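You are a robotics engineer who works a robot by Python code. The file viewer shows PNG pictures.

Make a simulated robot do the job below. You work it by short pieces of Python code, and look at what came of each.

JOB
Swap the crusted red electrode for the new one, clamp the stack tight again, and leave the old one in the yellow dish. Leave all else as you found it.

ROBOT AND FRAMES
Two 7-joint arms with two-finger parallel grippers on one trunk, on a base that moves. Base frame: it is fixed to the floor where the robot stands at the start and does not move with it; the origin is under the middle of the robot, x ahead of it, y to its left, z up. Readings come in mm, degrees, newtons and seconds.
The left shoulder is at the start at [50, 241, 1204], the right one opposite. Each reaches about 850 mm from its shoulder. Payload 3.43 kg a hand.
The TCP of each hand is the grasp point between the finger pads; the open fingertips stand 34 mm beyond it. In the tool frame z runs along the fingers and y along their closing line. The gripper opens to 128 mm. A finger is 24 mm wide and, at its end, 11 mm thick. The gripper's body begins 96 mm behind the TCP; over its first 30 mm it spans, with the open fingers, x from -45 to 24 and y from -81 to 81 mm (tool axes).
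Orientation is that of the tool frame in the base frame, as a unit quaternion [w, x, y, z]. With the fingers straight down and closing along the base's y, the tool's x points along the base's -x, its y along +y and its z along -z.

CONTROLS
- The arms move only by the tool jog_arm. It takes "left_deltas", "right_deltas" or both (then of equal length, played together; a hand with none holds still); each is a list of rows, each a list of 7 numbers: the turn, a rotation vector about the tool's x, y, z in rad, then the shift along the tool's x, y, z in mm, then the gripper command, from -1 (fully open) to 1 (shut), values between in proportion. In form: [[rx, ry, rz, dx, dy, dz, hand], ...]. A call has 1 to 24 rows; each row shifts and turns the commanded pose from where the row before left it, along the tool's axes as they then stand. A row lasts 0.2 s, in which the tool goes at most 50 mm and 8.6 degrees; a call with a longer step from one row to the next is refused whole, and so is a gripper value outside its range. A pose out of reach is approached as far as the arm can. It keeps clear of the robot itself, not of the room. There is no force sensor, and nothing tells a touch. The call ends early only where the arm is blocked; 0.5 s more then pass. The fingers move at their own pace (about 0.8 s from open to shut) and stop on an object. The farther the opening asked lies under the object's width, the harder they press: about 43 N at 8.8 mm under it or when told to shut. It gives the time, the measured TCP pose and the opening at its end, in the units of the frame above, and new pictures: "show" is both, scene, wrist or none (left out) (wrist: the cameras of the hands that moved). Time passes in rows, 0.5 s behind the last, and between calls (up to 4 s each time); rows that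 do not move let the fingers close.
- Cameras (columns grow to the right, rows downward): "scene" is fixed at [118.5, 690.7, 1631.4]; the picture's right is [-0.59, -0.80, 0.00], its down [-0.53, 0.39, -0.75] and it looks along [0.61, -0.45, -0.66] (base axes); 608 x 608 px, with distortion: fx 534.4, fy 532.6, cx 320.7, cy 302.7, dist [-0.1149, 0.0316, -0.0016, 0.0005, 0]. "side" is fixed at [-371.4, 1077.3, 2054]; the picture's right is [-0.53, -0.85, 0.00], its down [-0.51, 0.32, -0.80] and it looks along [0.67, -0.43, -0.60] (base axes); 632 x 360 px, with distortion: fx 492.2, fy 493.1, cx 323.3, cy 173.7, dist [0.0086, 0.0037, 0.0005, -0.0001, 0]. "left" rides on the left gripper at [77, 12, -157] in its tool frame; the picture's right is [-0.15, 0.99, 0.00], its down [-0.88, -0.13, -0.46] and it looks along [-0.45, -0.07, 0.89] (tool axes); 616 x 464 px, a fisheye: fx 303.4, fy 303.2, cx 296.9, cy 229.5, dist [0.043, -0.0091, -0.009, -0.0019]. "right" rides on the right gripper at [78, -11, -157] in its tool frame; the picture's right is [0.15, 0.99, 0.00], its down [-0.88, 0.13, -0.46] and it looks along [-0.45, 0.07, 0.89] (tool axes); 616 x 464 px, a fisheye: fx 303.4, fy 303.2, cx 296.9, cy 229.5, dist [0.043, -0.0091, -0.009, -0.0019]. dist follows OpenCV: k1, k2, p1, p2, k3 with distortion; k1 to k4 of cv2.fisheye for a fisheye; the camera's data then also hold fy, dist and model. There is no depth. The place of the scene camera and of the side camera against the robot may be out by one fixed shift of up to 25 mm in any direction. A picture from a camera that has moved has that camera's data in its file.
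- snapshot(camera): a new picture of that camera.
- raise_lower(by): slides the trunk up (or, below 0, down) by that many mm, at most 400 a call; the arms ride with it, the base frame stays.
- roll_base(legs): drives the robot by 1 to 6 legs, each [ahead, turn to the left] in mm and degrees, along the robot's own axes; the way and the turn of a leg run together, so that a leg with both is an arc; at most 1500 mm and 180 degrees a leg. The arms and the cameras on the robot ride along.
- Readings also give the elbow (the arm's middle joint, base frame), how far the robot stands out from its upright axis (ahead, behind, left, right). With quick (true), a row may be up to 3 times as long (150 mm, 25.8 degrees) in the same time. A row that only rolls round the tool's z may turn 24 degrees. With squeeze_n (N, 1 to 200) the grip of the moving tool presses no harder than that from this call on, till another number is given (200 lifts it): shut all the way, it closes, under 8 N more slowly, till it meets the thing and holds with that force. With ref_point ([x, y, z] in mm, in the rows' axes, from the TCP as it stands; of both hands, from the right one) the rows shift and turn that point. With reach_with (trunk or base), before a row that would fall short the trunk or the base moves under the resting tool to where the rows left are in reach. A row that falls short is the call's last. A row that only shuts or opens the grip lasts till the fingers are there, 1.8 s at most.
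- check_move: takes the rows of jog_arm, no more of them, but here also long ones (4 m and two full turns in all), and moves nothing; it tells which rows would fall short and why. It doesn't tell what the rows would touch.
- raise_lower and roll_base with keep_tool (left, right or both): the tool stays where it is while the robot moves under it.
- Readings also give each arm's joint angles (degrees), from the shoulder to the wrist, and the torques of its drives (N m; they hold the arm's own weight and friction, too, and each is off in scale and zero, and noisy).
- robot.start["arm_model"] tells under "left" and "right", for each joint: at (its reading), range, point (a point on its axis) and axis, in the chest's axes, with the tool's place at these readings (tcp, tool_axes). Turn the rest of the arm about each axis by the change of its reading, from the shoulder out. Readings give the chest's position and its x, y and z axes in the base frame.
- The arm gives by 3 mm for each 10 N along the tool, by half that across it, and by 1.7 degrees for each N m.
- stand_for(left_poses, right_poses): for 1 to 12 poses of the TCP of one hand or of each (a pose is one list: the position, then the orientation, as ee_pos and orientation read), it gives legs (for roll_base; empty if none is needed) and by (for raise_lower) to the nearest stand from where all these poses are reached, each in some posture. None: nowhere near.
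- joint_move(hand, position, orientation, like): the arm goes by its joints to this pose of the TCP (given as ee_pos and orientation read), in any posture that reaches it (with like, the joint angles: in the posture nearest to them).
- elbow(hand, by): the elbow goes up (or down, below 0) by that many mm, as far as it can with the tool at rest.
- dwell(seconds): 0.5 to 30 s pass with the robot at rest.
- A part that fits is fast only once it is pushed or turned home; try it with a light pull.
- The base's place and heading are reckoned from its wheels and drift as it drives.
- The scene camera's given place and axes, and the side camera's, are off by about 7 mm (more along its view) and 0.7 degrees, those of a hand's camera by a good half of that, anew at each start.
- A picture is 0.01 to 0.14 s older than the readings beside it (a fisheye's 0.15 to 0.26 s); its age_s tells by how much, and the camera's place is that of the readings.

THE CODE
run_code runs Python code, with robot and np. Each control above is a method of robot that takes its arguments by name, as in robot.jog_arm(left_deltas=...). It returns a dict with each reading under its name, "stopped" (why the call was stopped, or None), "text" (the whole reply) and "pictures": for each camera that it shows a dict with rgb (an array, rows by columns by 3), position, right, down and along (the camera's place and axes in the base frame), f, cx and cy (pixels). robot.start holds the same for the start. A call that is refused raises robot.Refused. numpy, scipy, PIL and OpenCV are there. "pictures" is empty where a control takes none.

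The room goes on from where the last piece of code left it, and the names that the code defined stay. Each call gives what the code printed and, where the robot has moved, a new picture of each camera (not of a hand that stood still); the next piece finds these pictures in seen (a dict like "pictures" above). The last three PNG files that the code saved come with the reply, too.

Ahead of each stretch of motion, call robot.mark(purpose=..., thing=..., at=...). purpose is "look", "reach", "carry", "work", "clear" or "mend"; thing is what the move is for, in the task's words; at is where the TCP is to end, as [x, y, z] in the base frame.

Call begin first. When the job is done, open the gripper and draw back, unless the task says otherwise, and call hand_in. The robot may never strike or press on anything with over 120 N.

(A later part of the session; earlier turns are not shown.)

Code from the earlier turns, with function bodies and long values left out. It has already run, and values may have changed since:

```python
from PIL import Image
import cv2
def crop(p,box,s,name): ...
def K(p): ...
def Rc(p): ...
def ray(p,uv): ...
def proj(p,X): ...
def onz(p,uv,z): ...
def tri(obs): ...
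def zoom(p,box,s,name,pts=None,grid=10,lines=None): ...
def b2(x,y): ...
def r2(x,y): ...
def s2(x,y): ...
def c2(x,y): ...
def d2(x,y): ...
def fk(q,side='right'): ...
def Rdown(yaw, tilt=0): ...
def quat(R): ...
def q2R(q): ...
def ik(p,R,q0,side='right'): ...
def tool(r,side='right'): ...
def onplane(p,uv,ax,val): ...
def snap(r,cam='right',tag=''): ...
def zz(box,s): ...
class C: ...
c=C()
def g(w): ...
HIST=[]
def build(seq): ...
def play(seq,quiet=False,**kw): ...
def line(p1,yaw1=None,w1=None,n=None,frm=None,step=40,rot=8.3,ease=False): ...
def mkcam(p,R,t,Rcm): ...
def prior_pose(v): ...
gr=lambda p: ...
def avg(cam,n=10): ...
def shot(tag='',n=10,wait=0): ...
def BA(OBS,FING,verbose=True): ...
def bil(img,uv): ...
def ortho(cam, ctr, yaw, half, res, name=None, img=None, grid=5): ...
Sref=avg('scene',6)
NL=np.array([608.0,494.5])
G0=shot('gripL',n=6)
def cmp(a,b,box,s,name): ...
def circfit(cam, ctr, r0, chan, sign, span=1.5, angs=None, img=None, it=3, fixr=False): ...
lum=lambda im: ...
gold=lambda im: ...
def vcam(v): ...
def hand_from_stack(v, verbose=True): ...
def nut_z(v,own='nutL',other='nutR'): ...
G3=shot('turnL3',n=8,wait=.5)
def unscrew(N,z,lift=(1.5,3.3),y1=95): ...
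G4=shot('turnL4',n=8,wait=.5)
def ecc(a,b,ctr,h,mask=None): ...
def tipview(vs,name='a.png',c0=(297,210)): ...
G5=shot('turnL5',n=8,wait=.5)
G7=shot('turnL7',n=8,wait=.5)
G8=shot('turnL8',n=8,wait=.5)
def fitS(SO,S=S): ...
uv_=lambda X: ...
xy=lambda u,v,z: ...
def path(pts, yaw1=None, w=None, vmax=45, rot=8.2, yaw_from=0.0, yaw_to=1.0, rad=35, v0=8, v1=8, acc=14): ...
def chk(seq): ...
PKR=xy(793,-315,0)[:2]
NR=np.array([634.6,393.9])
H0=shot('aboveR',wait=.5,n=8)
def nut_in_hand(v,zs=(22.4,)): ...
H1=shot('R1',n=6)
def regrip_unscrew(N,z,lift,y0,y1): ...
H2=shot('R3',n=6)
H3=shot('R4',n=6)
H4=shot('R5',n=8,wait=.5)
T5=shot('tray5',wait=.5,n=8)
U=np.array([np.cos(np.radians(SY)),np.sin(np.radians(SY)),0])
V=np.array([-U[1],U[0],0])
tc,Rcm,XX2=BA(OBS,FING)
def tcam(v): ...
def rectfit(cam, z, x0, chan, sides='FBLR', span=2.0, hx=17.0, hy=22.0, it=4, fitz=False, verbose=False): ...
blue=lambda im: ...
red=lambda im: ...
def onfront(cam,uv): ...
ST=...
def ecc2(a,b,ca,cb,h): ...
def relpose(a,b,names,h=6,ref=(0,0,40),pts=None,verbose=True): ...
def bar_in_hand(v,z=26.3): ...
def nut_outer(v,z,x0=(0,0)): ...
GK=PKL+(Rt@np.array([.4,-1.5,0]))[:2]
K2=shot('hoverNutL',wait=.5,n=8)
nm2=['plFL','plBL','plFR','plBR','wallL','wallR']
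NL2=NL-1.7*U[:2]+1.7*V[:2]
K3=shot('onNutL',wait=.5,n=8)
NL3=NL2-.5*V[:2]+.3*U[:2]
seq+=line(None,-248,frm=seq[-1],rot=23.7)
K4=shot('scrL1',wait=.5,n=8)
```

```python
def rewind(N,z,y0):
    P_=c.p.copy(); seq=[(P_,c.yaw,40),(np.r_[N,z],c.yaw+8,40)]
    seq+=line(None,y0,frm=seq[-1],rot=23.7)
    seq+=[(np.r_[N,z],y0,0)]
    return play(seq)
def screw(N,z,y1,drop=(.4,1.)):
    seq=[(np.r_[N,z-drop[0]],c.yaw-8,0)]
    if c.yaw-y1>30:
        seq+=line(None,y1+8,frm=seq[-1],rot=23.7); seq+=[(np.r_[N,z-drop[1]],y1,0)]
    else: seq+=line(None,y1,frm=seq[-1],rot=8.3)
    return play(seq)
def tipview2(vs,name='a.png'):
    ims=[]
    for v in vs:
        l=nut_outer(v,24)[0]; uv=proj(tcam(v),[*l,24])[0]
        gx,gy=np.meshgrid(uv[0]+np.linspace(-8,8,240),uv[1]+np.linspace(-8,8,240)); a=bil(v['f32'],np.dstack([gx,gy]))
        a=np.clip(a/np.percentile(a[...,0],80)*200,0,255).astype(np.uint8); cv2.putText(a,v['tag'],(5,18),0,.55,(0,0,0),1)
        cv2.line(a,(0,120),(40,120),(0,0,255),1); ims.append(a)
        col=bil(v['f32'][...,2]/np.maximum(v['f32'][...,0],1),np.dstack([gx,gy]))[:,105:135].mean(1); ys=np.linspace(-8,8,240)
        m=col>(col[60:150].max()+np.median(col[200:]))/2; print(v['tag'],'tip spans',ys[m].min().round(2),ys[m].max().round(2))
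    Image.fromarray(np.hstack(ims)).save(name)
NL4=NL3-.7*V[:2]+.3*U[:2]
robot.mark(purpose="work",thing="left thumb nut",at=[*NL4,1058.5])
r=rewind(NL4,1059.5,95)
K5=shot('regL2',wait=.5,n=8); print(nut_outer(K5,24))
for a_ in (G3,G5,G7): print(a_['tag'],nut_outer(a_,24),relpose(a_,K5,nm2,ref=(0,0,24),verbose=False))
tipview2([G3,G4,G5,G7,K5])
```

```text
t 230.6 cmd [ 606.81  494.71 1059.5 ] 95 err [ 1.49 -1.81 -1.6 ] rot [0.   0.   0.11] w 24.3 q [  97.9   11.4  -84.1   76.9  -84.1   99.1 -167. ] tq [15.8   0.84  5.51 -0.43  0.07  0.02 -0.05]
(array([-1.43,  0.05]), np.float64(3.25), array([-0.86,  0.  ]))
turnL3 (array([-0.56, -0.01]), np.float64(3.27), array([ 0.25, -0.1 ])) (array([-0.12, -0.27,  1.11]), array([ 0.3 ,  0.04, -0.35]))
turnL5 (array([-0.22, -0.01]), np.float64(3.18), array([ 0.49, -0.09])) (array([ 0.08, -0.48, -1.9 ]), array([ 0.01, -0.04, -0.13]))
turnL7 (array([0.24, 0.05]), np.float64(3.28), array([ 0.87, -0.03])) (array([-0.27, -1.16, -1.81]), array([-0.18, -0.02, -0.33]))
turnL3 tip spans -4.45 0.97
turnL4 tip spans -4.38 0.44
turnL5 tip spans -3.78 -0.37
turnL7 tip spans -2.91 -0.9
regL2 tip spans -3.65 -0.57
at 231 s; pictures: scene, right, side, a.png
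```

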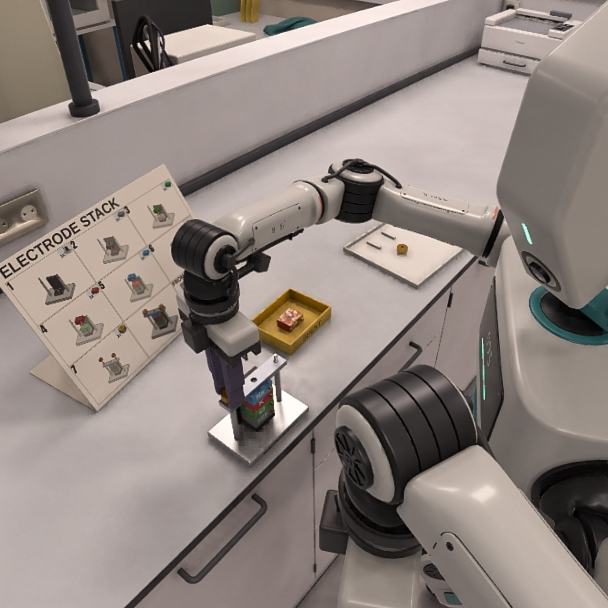

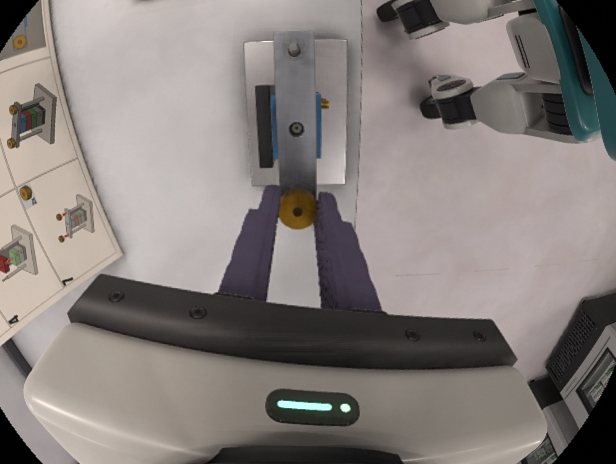

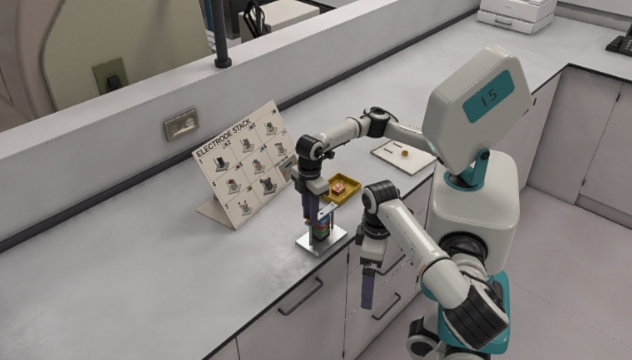

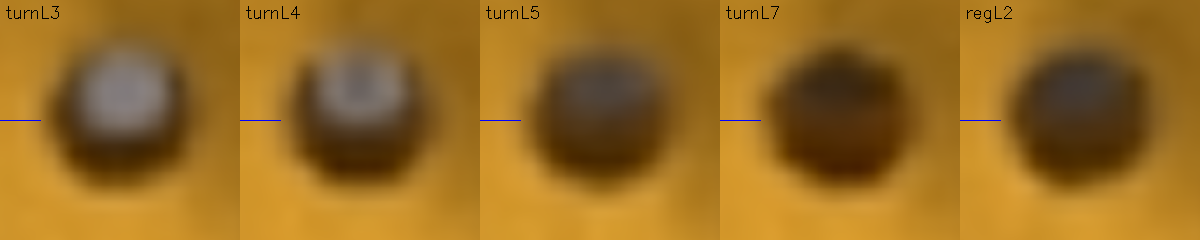

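```python
NL4=NL4+.5*V[:2]
r=screw(NL4,1059.5,-244)
r=rewind(NL4,1058.8,95)
r=screw(NL4,1058.8,-244)
K6=shot('scrL3',wait=.5,n=6); print(c.r['right_joint torques'])
r=rewind(NL4,1058.,95)
K7=shot('regL4',wait=.5,n=8)
tipview2([G3,G4,G5,K5,K7])
print(relpose(G3,K7,nm2,ref=(0,0,24),verbose=False),nut_outer(K7,24))
```

```text
t 234.7 cmd [ 606.68  495.19 1058.5 ] -244 err [ 1.72 -1.59 -1.  ] rot [-0.16 -0.04 -0.42] w 24.3 q [ 112.6   10.  -106.    76.8  -65.6   84.5  168.5] tq [15.47  0.13  5.71 -1.71  0.55 -0.57 -0.04]
t 239.3 cmd [ 606.68  495.19 1058.8 ] 95 err [ 1.42 -1.59 -0.8 ] rot [-0.4  -0.1  -0.38] w 24.2 q [  97.8   11.2  -84.1   76.7  -84.2   99.2 -166.6] tq [15.77  0.11  5.93 -0.82  0.07  0.01 -0.06]
t 242.9 cmd [ 606.68  495.19 1057.8 ] -244 err [ 1.62 -1.49 -0.7 ] rot [ 0.    0.   -0.27] w 24.0 q [ 111.8   10.3 -105.    76.9  -66.5   85.   168.7] tq [16.71  1.3   5.23 -3.4  -0.31 -0.27 -0.08]
[16.12, 1.54, 5.56, -3.48, -0.36, -0.37, -0.12]
t 248.2 cmd [ 606.68  495.19 1058.  ] 95 err [ 1.62 -1.69 -0.9 ] rot [-0.08  0.08  0.11] w 24.7 q [  97.3   11.5  -83.8   77.   -84.5   99.  -167. ] tq [15.8   0.21  5.85 -0.25  0.15 -0.23  0.05]
turnL3 tip spans -4.45 0.97
turnL4 tip spans -4.38 0.44
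turnL5 tip spans -3.78 -0.37
regL2 tip spans -3.65 -0.57
regL4 tip spans -4.32 1.37
(array([-0.08, -0.26, -0.18]), array([ 0.31,  0.16, -0.3 ])) (array([-1.03,  0.04]), np.float64(3.24), array([-0.5 ,  0.05]))
at 249 s; pictures: scene, side, a.png
```

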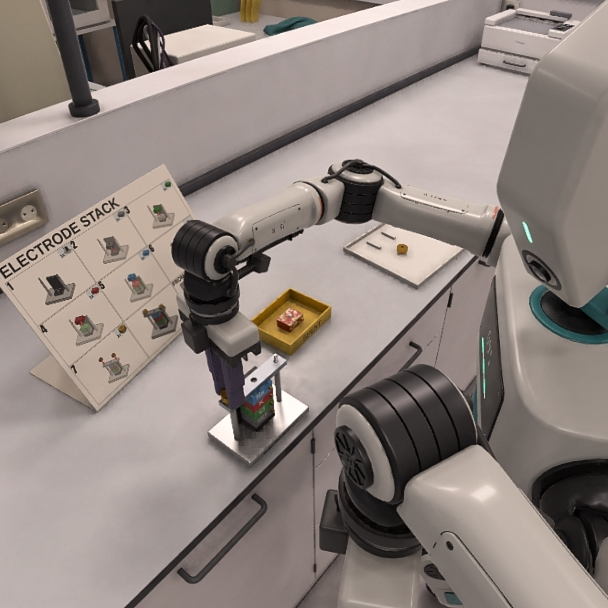

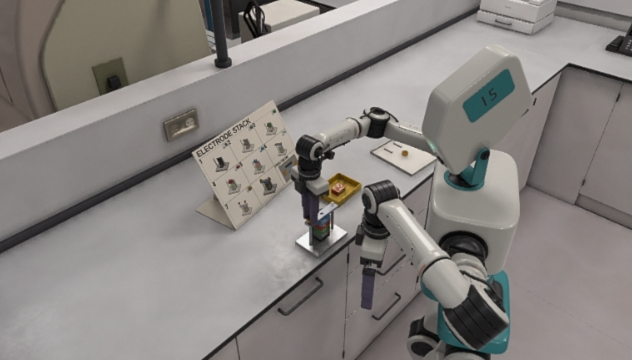

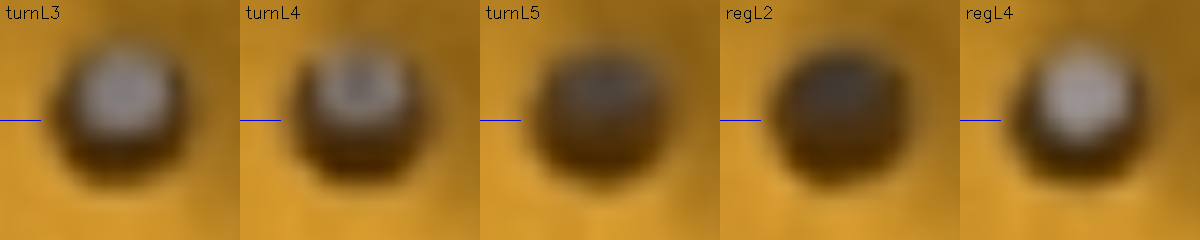

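```python
def turn_watch(N,z0,y_end,step,lim,rot=23.7,base=-.06):
    # turn clockwise in parts until the wrist torque passes lim
    while c.yaw>y_end+1e-6:
        y=max(y_end,c.yaw-step); r=play(line(None,y,rot=rot),quiet=True)
        e=HIST[-1][3]; tq=r['right_joint torques'][6]
        print('yaw',round(y,1),'lag',round(e[2],2),'tq7',tq,'w',r['right_width'],'q7',r['right_joint angles'][6],'z',r['right_ee_pos'][2],r['stopped'])
        if tq-base>lim or r['stopped']: return True
    return False
Sa=avg('scene',6)
r=play([(np.r_[NL4,1057.5],87,0)]+line(None,-7,frm=(np.r_[NL4,1057.5],87,0),rot=23.7))
if r['right_joint torques'][6]<.1: print(turn_watch(NL4,1057.5,-244,79,.16,rot=20))
K8=shot('scrL4',wait=.5,n=8); print(c.r['right_joint torques'])
tipview2([G0,K8]); Sb=avg('scene',6); cmp(Sa,Sb,(200,335,320,470),4,'c.png')
```

```text
t 250.2 cmd [ 606.68  495.19 1057.5 ] -7.0 err [-0.68 -0.59  0.  ] rot [ 0.23 -0.01 -0.11] w 24.7 q [100.6  11.8 -88.3  77.3 -80.7  95.9 -65.1] tq [16.3   1.2   5.41 -1.04 -0.15  0.51  0.03]
yaw -86.0 lag -0.35 tq7 0.02 w 24.7 q7 13.6 z 1057.3 None
yaw -165.0 lag -0.41 tq7 0.02 w 24.7 q7 91.6 z 1055.5 None
yaw -244 lag -0.42 tq7 0.02 w 24.7 q7 169.0 z 1056.8 None
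False
[15.43, 0.02, 5.91, -2.18, 0.45, -0.54, -0.06]
gripL tip spans -3.98 2.31
scrL4 tip spans -3.85 2.24
at 255 s; pictures: scene, right, side, a.png, c.png
```

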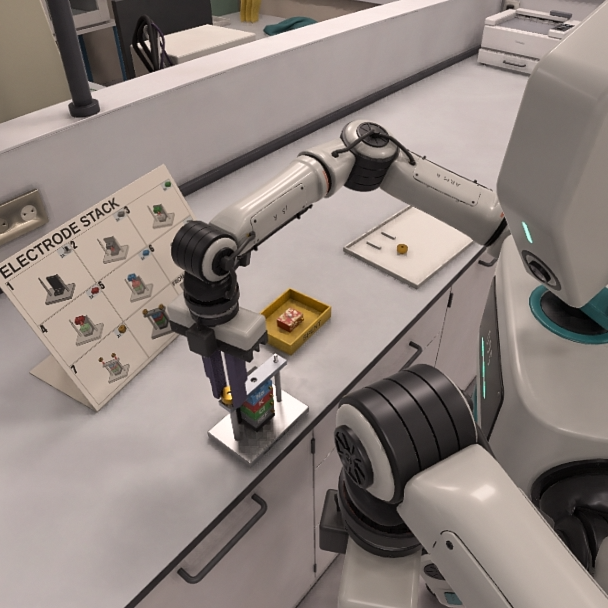

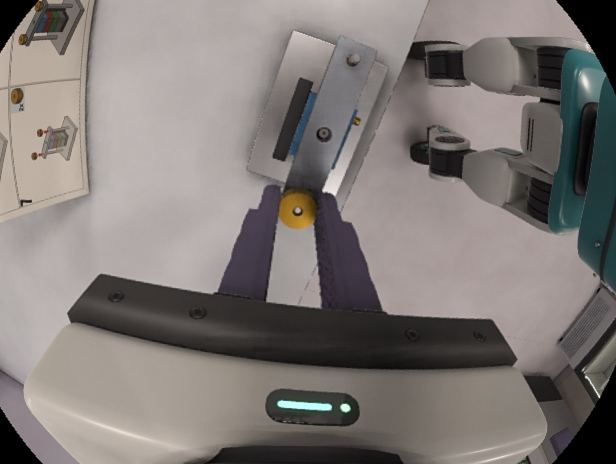

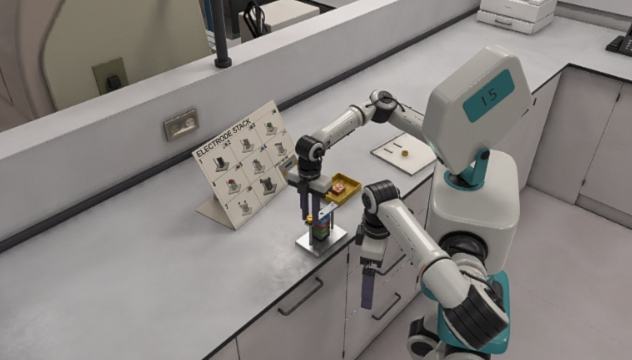

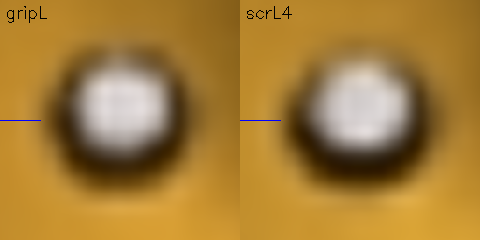

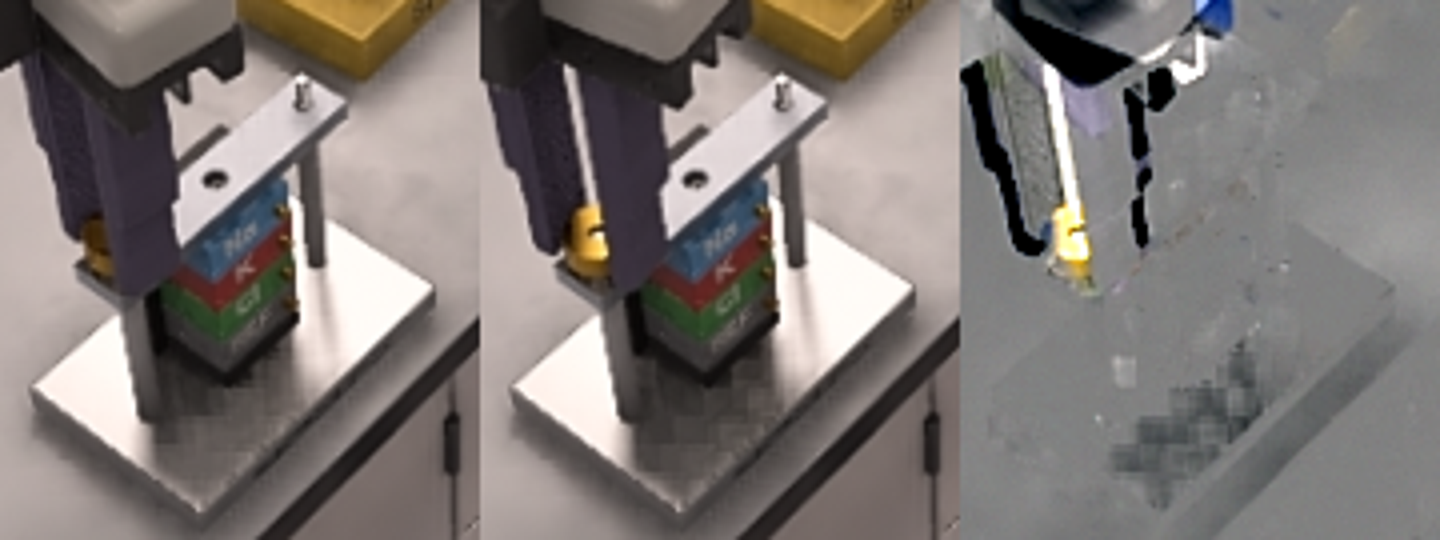

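```python
robot.mark(purpose="clear",thing="left thumb nut",at=[*NL4,1100])
r=play([(c.p.copy(),c.yaw,40)])
YK=-75.4
seq=path([np.r_[NL4,1112],np.r_[PKR+[-10,22],1015],np.r_[PKR,980],np.r_[PKR,960]],yaw1=YK,yaw_from=.04,yaw_to=1.,v1=6,acc=12,rad=28)
print(len(seq)); print(np.array([np.r_[s[0],s[1]] for s in seq])[[0,1,2,3,4,5,6,-4,-3,-2,-1]])
robot.mark(purpose="reach",thing="right thumb nut",at=[*PKR,943])
r=play(seq)
M0=shot('aboveNutR',wait=.5,n=8)
print(nut_outer(M0,24+17),'held',nut_outer(T5,24))
zoom(M0,(230,130,380,270),6,'a.png')
S20=avg('scene',8); cmp(Sref,S20,(205,370,265,430),8,'c.png')
```

```text
t 255.4 cmd [ 606.68  495.19 1057.5 ] -244.0 err [ 0.82 -1.79 -1.  ] rot [-0.1   0.06 -0.42] w 39.7 q [ 111.3   10.3 -104.4   76.9  -67.1   85.4  169.1] tq [15.71  1.3   5.72 -1.91  0.09  0.03 -0.07]
22
[[ 606.68  495.19 1068.99 -243.04]
 [ 606.72  495.09 1089.29 -235.06]
 [ 614.63  475.26 1105.15 -227.08]
 [ 628.3   440.95 1102.89 -219.09]
 [ 642.41  405.56 1096.95 -211.11]
 [ 656.51  370.18 1091.   -203.13]
 [ 670.62  334.79 1085.06 -195.14]
 [ 838.22  -84.99 1007.53  -99.35]
 [ 844.8   -99.75  986.31  -91.37]
 [ 846.87 -104.31  969.23  -83.38]
 [ 846.87 -104.31  960.    -75.4 ]]
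t 260.3 cmd [ 846.87 -104.31  960.  ] -75.4 err [-1.67 -0.29  1.3 ] rot [-0.32 -0.04 -0.06] w 39.7 q [ 110.5  107.4 -104.7   94.9  -95.9   95.4  -75. ] tq [ 2.72 -4.32  6.11  0.82 -0.02  0.01 -0.02]
(array([0.86, 2.42]), np.float64(3.24), array([0.38, 2.43])) held (array([-0.76, -0.02]), np.float64(3.35), array([-0.62,  0.01]))
at 261 s; pictures: scene, right, side, a.png, c.png
```

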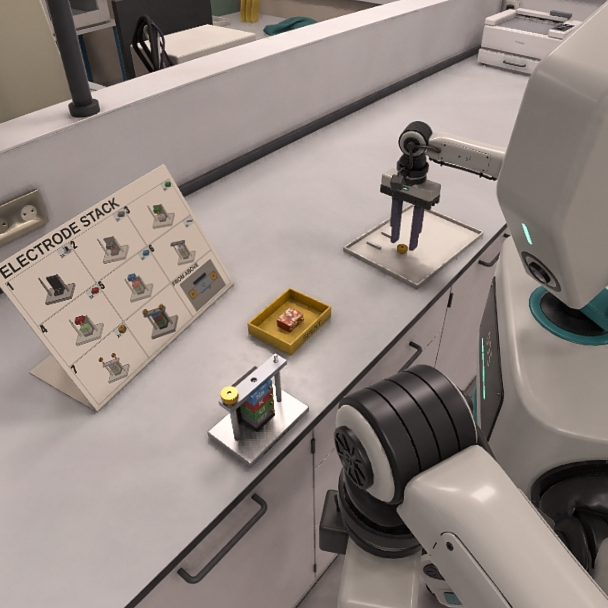

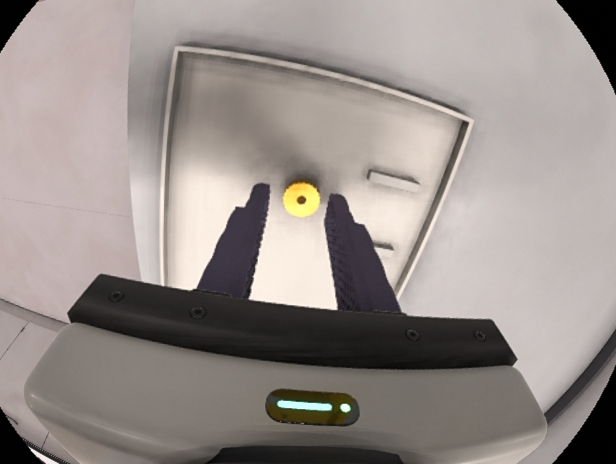

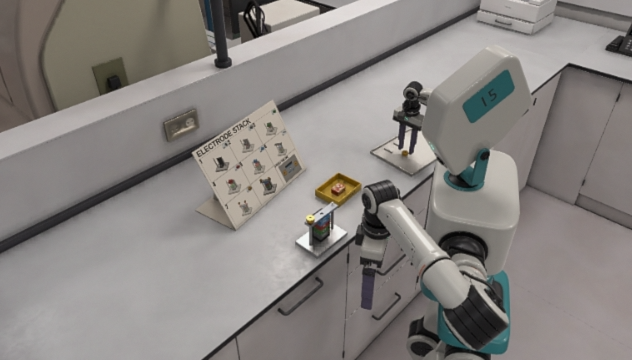

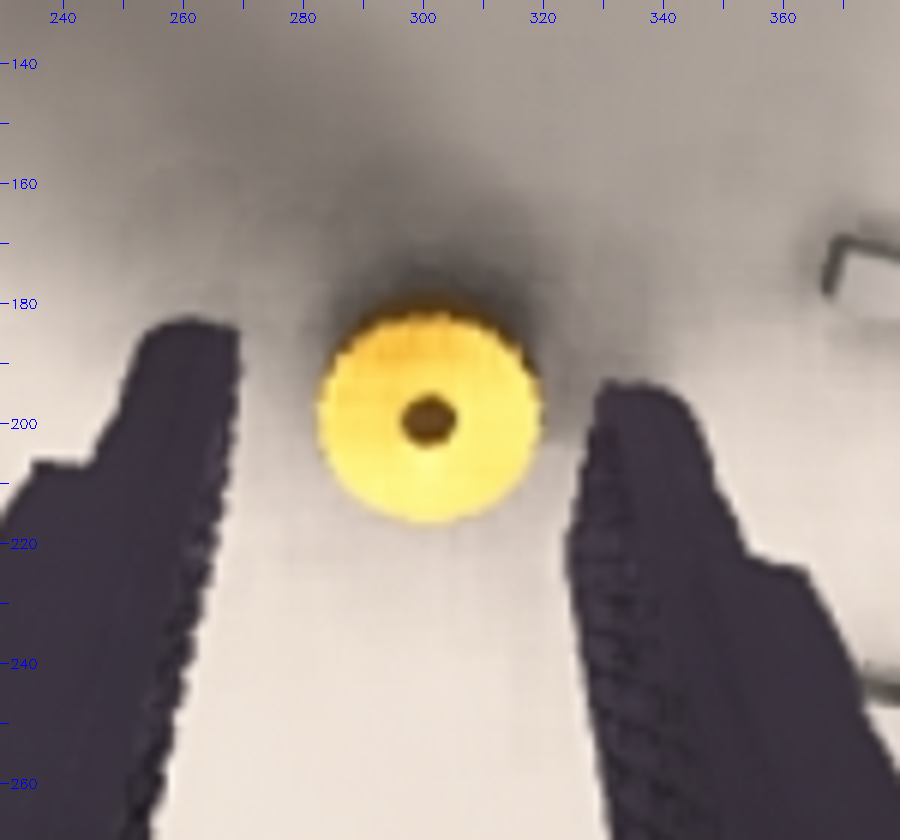

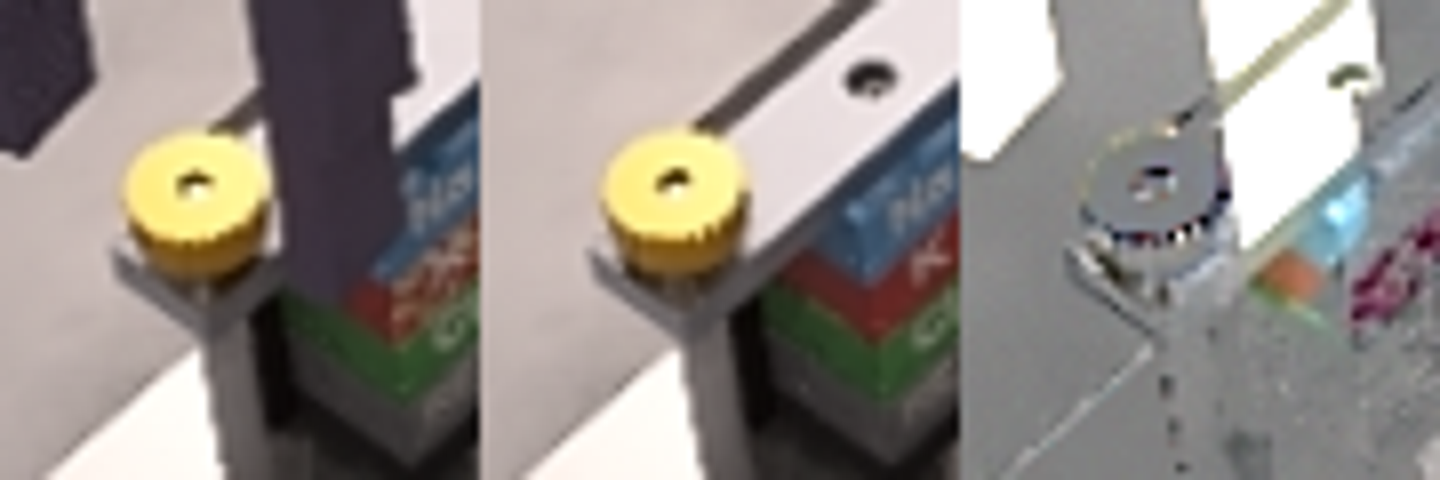

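```python
print('left nut vs start',ecc(Sref,S20,(226,394),5),ecc(Sref,S20,(229,393),4))
Rt=Rdown(YK); GK2=PKR+(Rt@np.array([.3,2.3,0]))[:2]
r=play([(np.r_[GK2,z],YK,40) for z in (951,945,942.5)]+[(np.r_[GK2,942.5],YK,0)])
M1=shot('gripNutR',wait=.5,n=8); print(nut_outer(M1,24))
seq=path([np.r_[GK2,1010],np.r_[NR+[9,-20],1116],np.r_[NR,1096],np.r_[NR,1076]],yaw1=100,w=0,yaw_from=.06,yaw_to=1.,vmax=44,v1=6,acc=12)
print(len(seq)); chk(seq)
robot.mark(purpose="carry",thing="right thumb nut",at=[*NR,1059])
r=play(seq)
M2=shot('hoverNutR',wait=.5,n=8); print(nut_outer(M2,24),nut_outer(H4,24))
ST['barFR']=XX2['hole']-13*U-65*V; ST['barBR']=XX2['hole']+13*U-65*V; ST['dFLb']=np.r_[XX2['dFL'][:2],902]; ST['hole']=XX2['hole']
nm3=['plFR','plBR','postR','dFL','dBL','hole']
for a_ in (H4,H3,H1): print(a_['tag'],nut_outer(a_,24),relpose(a_,M2,nm3,ref=(0,0,24)))
cmp(H4,M2,(235,120,360,310),4,'a.png')
```

```text
left nut vs start (array([ 0.04, -0.23]), 0.9844754034149804) (array([ 0.06, -0.25]), 0.9897185631380068)
t 262.3 cmd [ 849.02 -103.44  942.5 ] -75.4 err [-0.42 -0.46  0.6 ] rot [-0.39 -0.13 -0.22] w 24.8 q [ 109.1  106.7 -107.2   94.   -95.7   91.7  -74.7] tq [ 3.52 -4.23  6.24  0.78  0.07  0.02 -0.07]
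(array([-0.88, -0.04]), np.float64(3.29), array([-0.69,  0.1 ]))
23
23 every row is in reach
t 267.8 cmd [ 634.6  393.9 1076. ] 100.0 err [ 0.5 -0.4  0.6] rot [-0.09  0.07 -0.34] w 24.8 q [ 106.4   30.8  -90.7   97.9  -74.8   95.7 -170.2] tq [14.29  0.65  6.47 -1.07  0.02 -0.06 -0.05]
(array([-1.07, -0.07]), np.float64(3.19), array([-0.32, -0.13])) (array([-0.81,  0.02]), np.float64(3.33), array([-0.45, -0.15]))
['plFR', 'plBR', 'postR', 'dFL', 'dBL', 'hole'] res [-0.2 -0.2  3.5  0.6  0.3 -0.1  0.1  0.2 -0.3 -0.2 -0.3  0. ]
R5 (array([-0.81,  0.02]), np.float64(3.33), array([-0.45, -0.15])) (array([ 0.69, -0.78, 12.66]), array([-0.18,  0.07, -0.21]))
['plFR', 'plBR', 'postR', 'dFL', 'dBL', 'hole'] res [-0.1 -0.2  2.   0.1  0.2 -0.2  0.   0.5 -0.8 -0.1 -0.1  0. ]
R4 (array([-0.92,  0.03]), np.float64(3.27), array([-0.51, -0.19])) (array([ 1.41,  0.23, 14.79]), array([-0.18, -0.14,  0.85]))
['plFR', 'plBR', 'postR', 'hole'] res [-0.2 -0.5  2.   0.3 -0.1 -0.3 -0.   0.2]
R1 (array([-0.7 ,  0.08]), np.float64(3.25), array([-0.26, -0.19])) (array([ 0.95, -0.51, 17.31]), array([-0.23, -0.12,  4.29]))
at 268 s; pictures: scene, right, side, a.png
```

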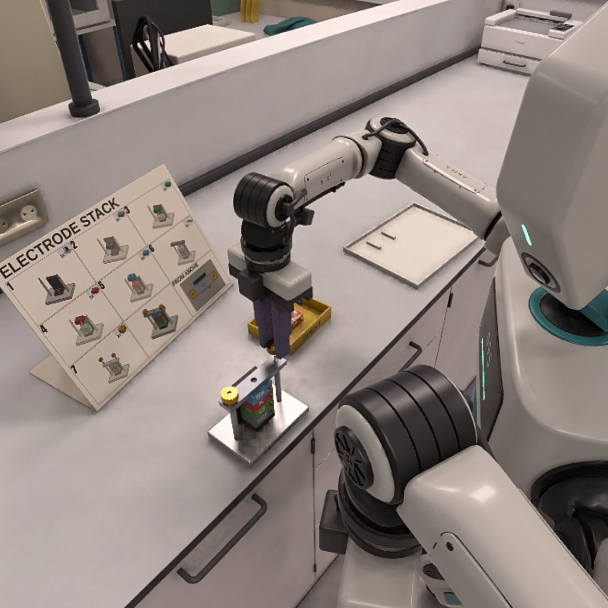

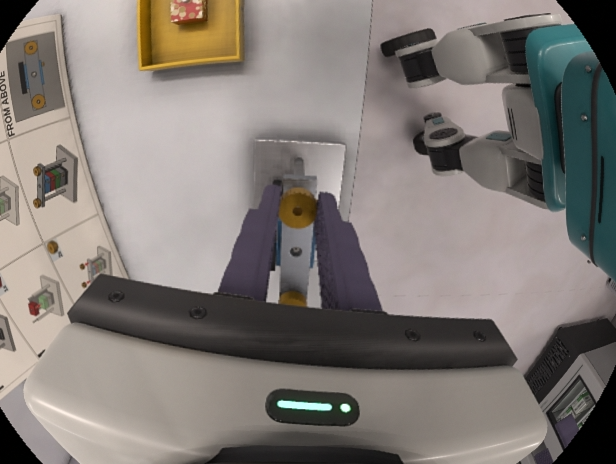

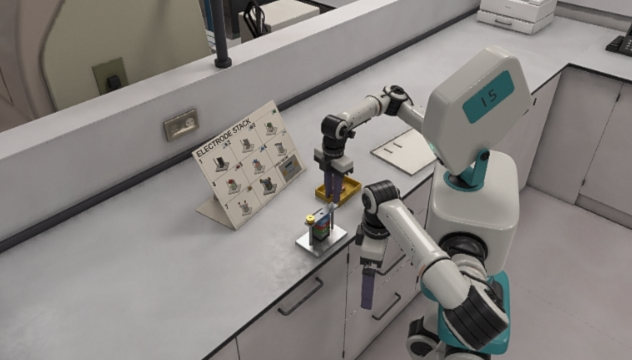

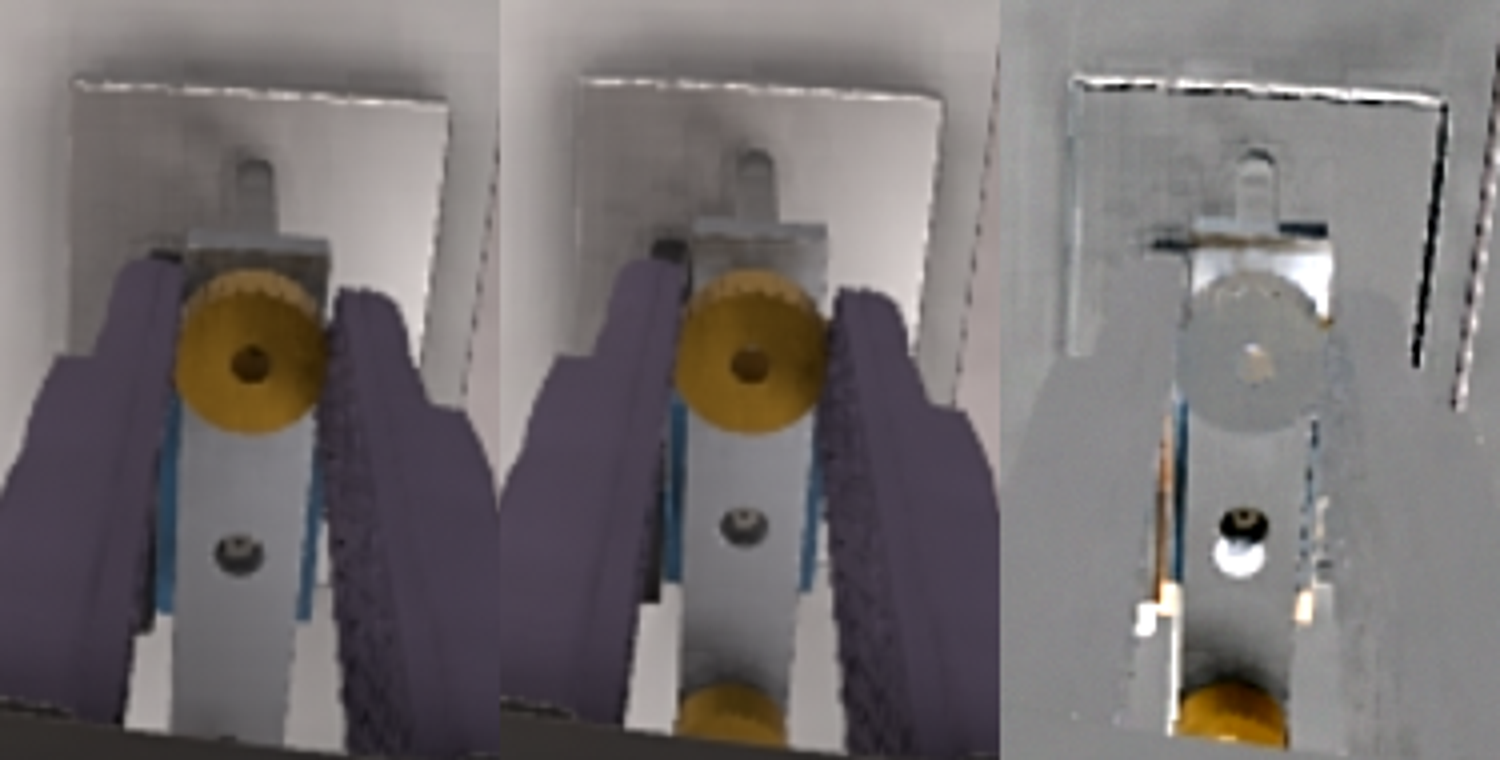

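```python
NR2=NR-.8*U[:2]+.5*V[:2]
r=play([(np.r_[NR2,z],99,0) for z in (1073.5,1070.5,1067.5,1064.5)])
M3=shot('onNutR',wait=.5,n=8); print(c.r['right_joint torques'],nut_outer(M3,24))
nm3=['plFR','postR','dFL','dBL','hole']
print(relpose(H4,M3,nm3,ref=(0,0,24)))
tipview([H3,H4,M2,M3])
```

```text
t 269.3 cmd [ 633.7   394.18 1064.5 ] 99 err [ 1.9  -0.68 -0.6 ] rot [-0.17  0.15 -0.24] w 24.8 q [ 105.2   30.9  -91.3   98.7  -75.9   94.5 -168.9] tq [14.33  0.11  5.91 -1.32 -0.15  0.15 -0.04]
[14.87, 0.02, 6.32, -1.87, -0.16, 0.13, -0.1] (array([-0.89, -0.  ]), np.float64(3.3), array([-0.44, -0.17]))
['plFR', 'postR', 'dFL', 'dBL', 'hole'] res [ 0.  -0.1  0.3  0.1 -0.   0.1 -0.1 -0.1 -0.1 -0. ]
(array([ 0.1 , -0.18,  0.55]), array([-0.04,  0.17, -1.07]))
at 270 s; pictures: scene, right, side, a.png
```

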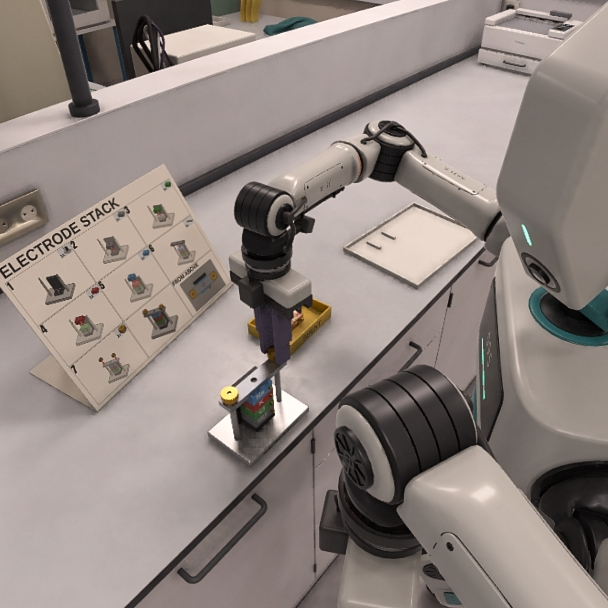

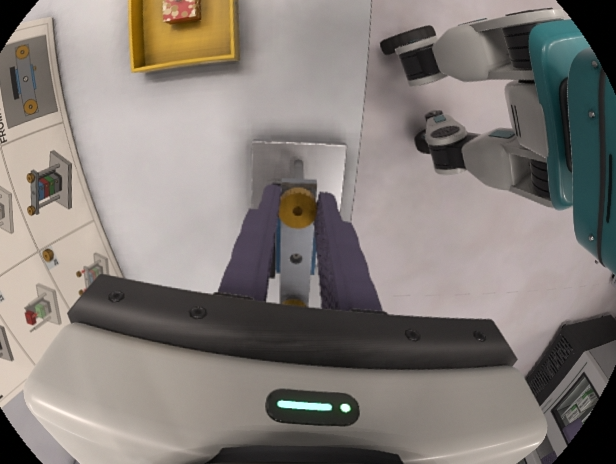

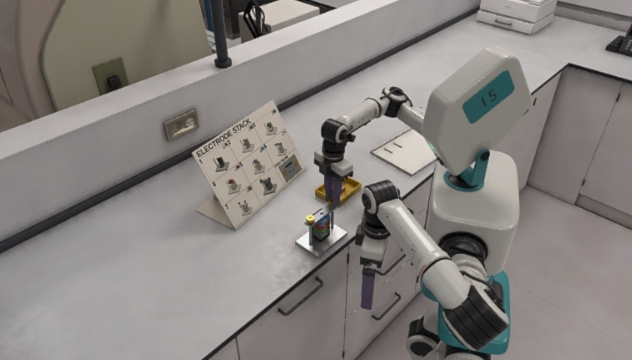

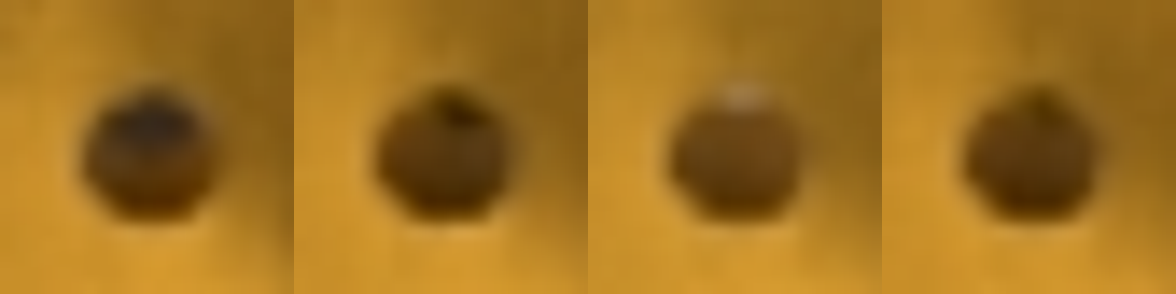

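```python
robot.mark(purpose="work",thing="right thumb nut",at=[*NR2,1056.5])
seq=[(np.r_[NR2,1061.5],99,0),(np.r_[NR2,1059.5],99,0),(np.r_[NR2,1058.5],91,0)]
seq+=line(None,-241,frm=seq[-1],rot=23.75)
r=play(seq)
r=rewind(NR2,1059.8,99)
M4=shot('regR2',wait=.5,n=8)
tipview2([H1,H2,H3,M4]); print(relpose(H4,M4,nm3,ref=(0,0,24),verbose=False),nut_outer(M4,24))
```

```text
t 273.7 cmd [ 633.7   394.18 1058.5 ] -241.0 err [ 1.1  -0.58  0.6 ] rot [-0.06 -0.1  -0.69] w 24.8 q [ 133.8   20.6 -130.3   99.1  -49.9   67.8  158.6] tq [12.72 -0.45  3.6  -3.83 -0.24 -0.34  0.  ]
t 278.4 cmd [ 633.7   394.18 1059.8 ] 99 err [ 0.5  -0.48  0.4 ] rot [ 0.09 -0.07 -0.08] w 24.0 q [ 103.7   31.2  -90.7   99.4  -77.3   94.4 -168.6] tq [14.53  0.76  6.02 -1.78 -0.42 -0.04  0.03]
R1 tip spans -4.52 1.24
R3 tip spans -4.05 -0.1
R4 tip spans -3.65 -1.24
regR2 tip spans -3.58 -0.3
(array([-0.75, -0.36, -4.14]), array([ 0.04, -0.02, -0.84])) (array([-1.21,  0.  ]), np.float64(3.18), array([-0.68, -0.07]))
at 279 s; pictures: scene, right, side, a.png
```

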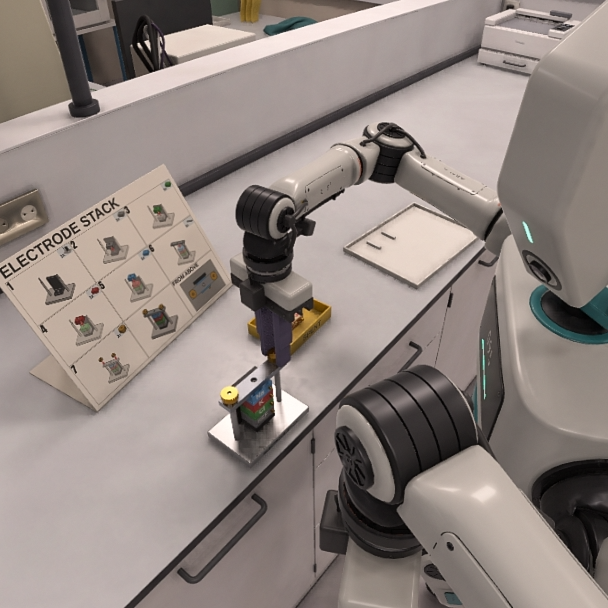

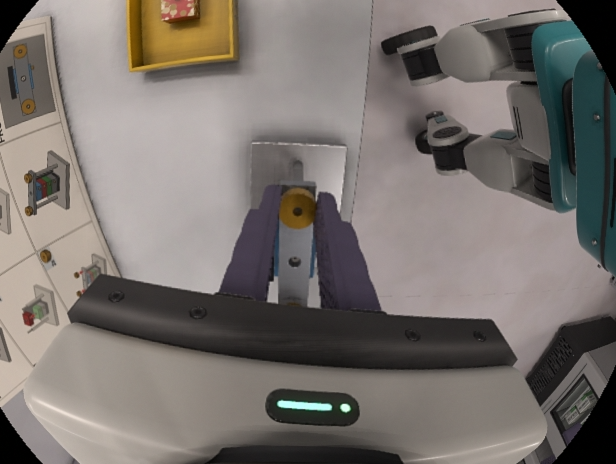

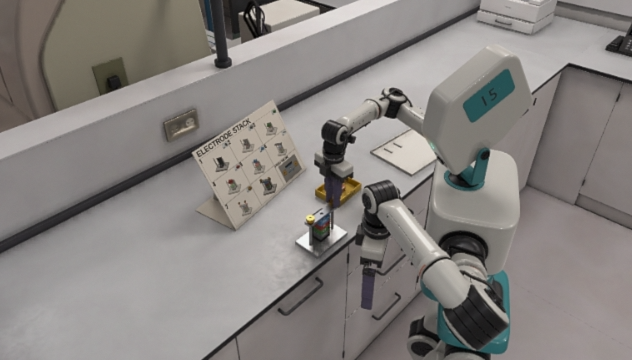

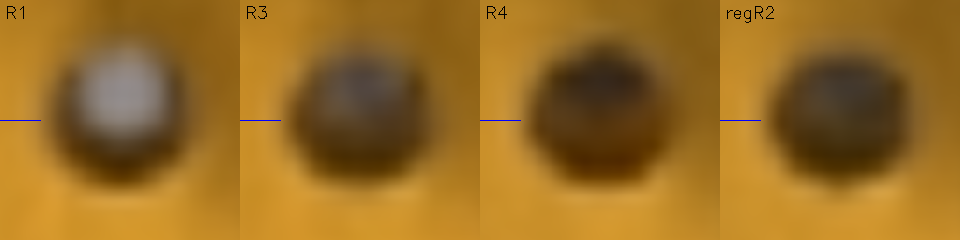

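```python
NR3=NR2+.4*U[:2]+.2*V[:2]
r=screw(NR3,1059.6,-246)
r=rewind(NR3,1058.7,99)
r=screw(NR3,1058.6,-246)
r=rewind(NR3,1057.7,99)
M5=shot('regR4',wait=.5,n=8); tipview2([H1,H2,M4,M5])
```

```text
t 282.5 cmd [ 634.04  394.48 1058.6 ] -246 err [-0.54 -1.58  0.4 ] rot [ 0.25 -0.03 -0.74] w 24.0 q [ 133.9   20.9 -130.2   99.5  -50.2   67.5  163.9] tq [13.51 -0.24  4.18 -3.63 -0.07 -0.11  0.05]
t 287.4 cmd [ 634.04  394.48 1058.7 ] 99 err [-0.74 -1.08  0.  ] rot [-0.17  0.15  0.08] w 25.0 q [ 104.3   31.   -91.4   99.1  -76.7   94.1 -168.9] tq [14.71  0.54  5.96 -1.68 -0.63  0.05  0.06]
t 291.1 cmd [ 634.04  394.48 1057.6 ] -246 err [-0.54 -0.78 -0.1 ] rot [ 0.    0.   -0.49] w 25.0 q [ 132.5   21.7 -128.5   99.4  -51.8   68.7  164.6] tq [14.23 -0.05  3.97 -4.56 -0.51 -0.13  0.03]
t 296.0 cmd [ 634.04  394.48 1057.7 ] 99 err [-0.54 -0.88  0.  ] rot [-0.03  0.32 -0.08] w 23.9 q [ 103.2   31.2  -90.6   99.4  -77.6   94.3 -168.7] tq [14.97  0.73  5.9  -1.49 -0.6   0.1  -0.02]
R1 tip spans -4.52 1.24
R3 tip spans -4.05 -0.1
regR2 tip spans -3.58 -0.3
regR4 tip spans -4.45 0.97
at 297 s; pictures: scene, side, a.png
```

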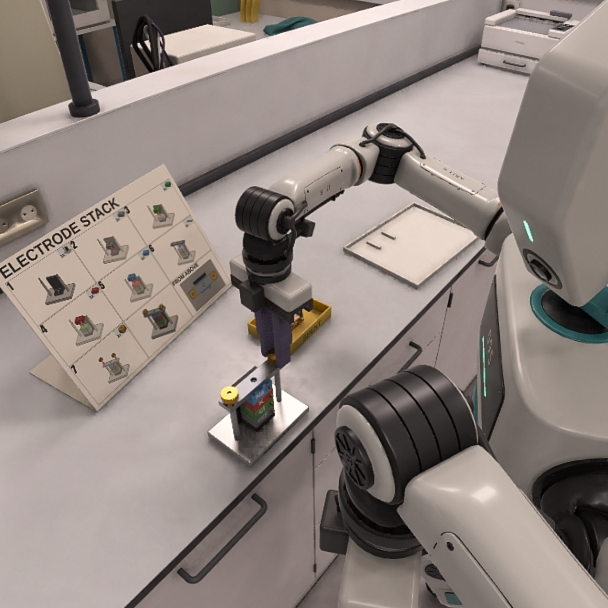

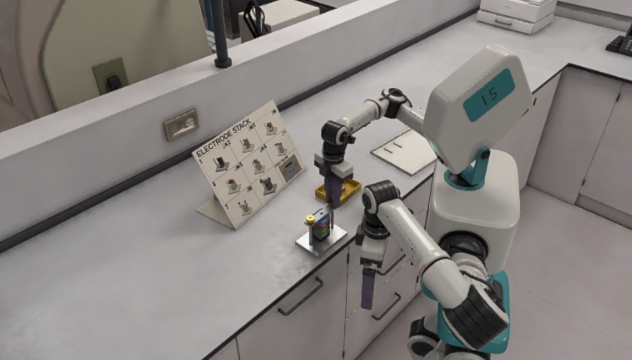

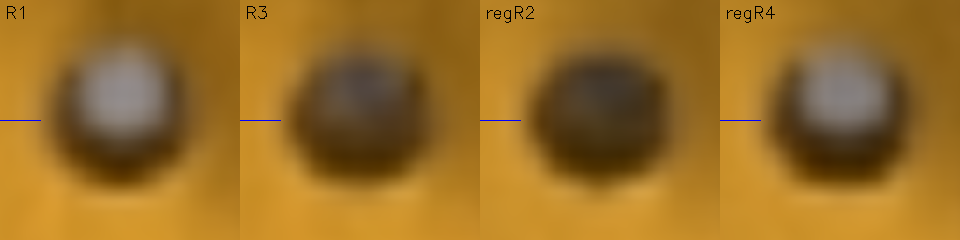

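```python
Sa=avg('scene',6)
r=play([(np.r_[NR3,1057.],91,0)]+line(None,-170,frm=(np.r_[NR3,1057.],91,0),rot=23.8))
hit=r['right_joint torques'][6]>.15
if not hit: hit=turn_watch(NR3,1057,-246,76,.2,rot=20)
M6=shot('scrR4',wait=.5,n=8); print(hit,c.r['right_joint torques'])
tipview2([M6]); zoom(H0,(289,195,306,212),14,'b.png',grid=0)
Sb=avg('scene',6); cmp(Sa,Sb,(200,335,320,470),4,'c.png')
```

```text
t 299.3 cmd [ 634.04  394.48 1057.  ] -170.0 err [ 0.96  0.42 -0.2 ] rot [ 0.11  0.01 -0.36] w 24.0 q [ 123.9   26.8 -117.    99.5  -61.3   76.4   93.9] tq [14.05  0.06  4.14 -2.99 -0.39  0.57  0.02]
yaw -246 lag -0.33 tq7 0.0 w 24.0 q7 164.6 z 1056.6 None
False [13.41, 0.88, 3.7, -4.0, -0.34, 0.49, -0.1]
scrR4 tip spans -3.78 2.44
at 301 s; pictures: scene, right, side, a.png, b.png, c.png
```

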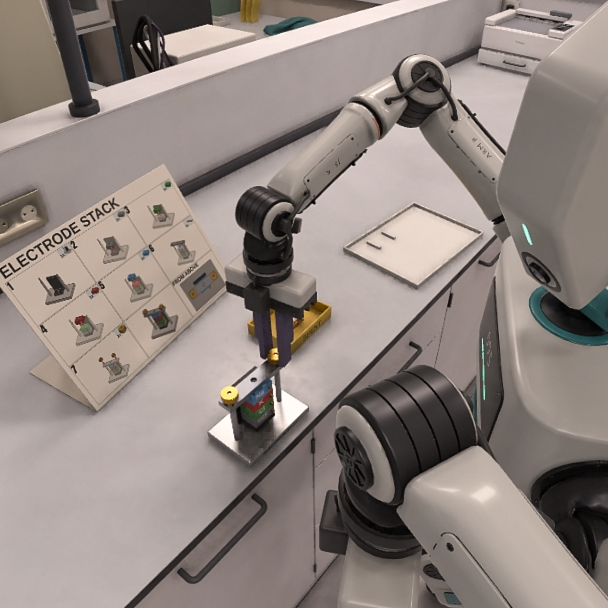

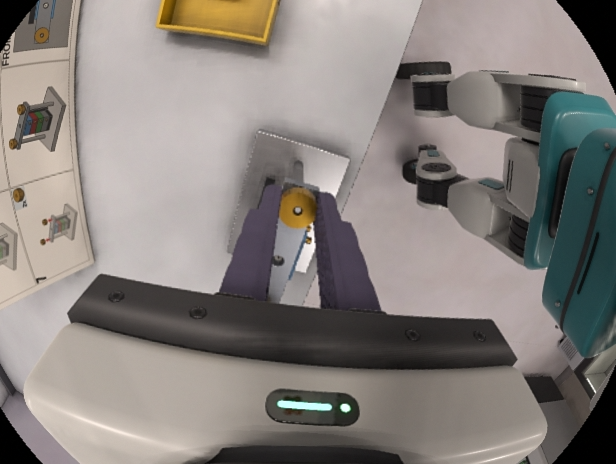

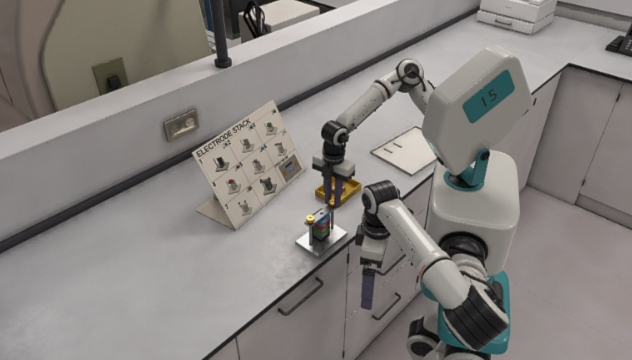

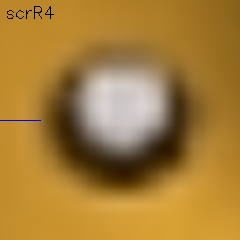

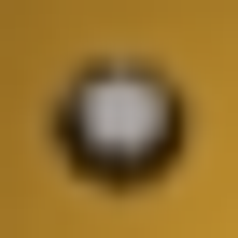

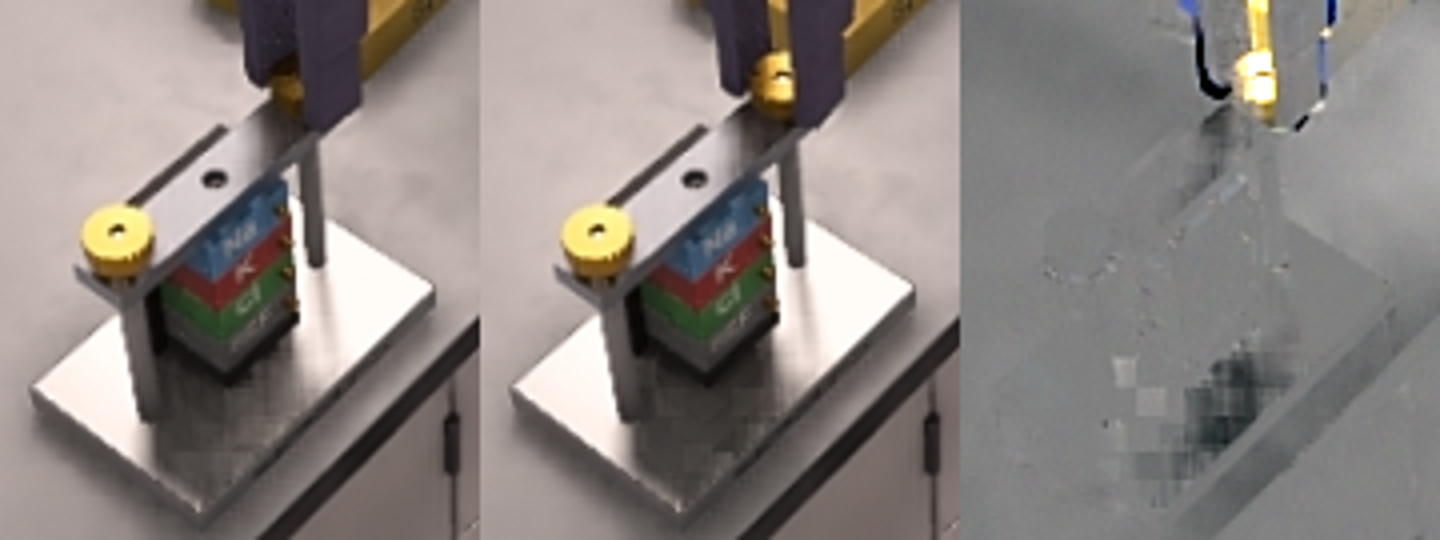

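```python
r=rewind(NR3,1056.6,-40)
Sa=avg('scene',6)
hit=turn_watch(NR3,1056.6,-246,23,.2)
M7=shot('tightR1',wait=.5,n=8); print(hit,c.r['right_joint torques'])
Sb=avg('scene',6); cmp(Sa,Sb,(200,335,320,470),4,'c.png')
```

```text
t 305.0 cmd [ 634.04  394.48 1056.6 ] -40 err [ 0.06 -1.48  0.1 ] rot [ 0.07 -0.15  0.01] w 24.4 q [ 111.9   30.5 -101.4   99.7  -71.7   86.9  -31.4] tq [14.44 -0.66  6.02 -1.83  0.11 -0.06 -0.03]
yaw -63 lag -0.18 tq7 -0.01 w 24.4 q7 -8.9 z 1056.6 None
yaw -86.0 lag -0.11 tq7 -0.06 w 24.4 q7 13.6 z 1056.1 None
yaw -109.0 lag -0.22 tq7 0.13 w 24.4 q7 36.0 z 1056.1 None
yaw -132.0 lag 0.77 tq7 0.44 w 24.4 q7 57.2 z 1056.1 None
True [14.74, 0.18, 5.75, -3.9, -0.35, -0.42, 0.36]
at 308 s; pictures: scene, right, side, c.png
```

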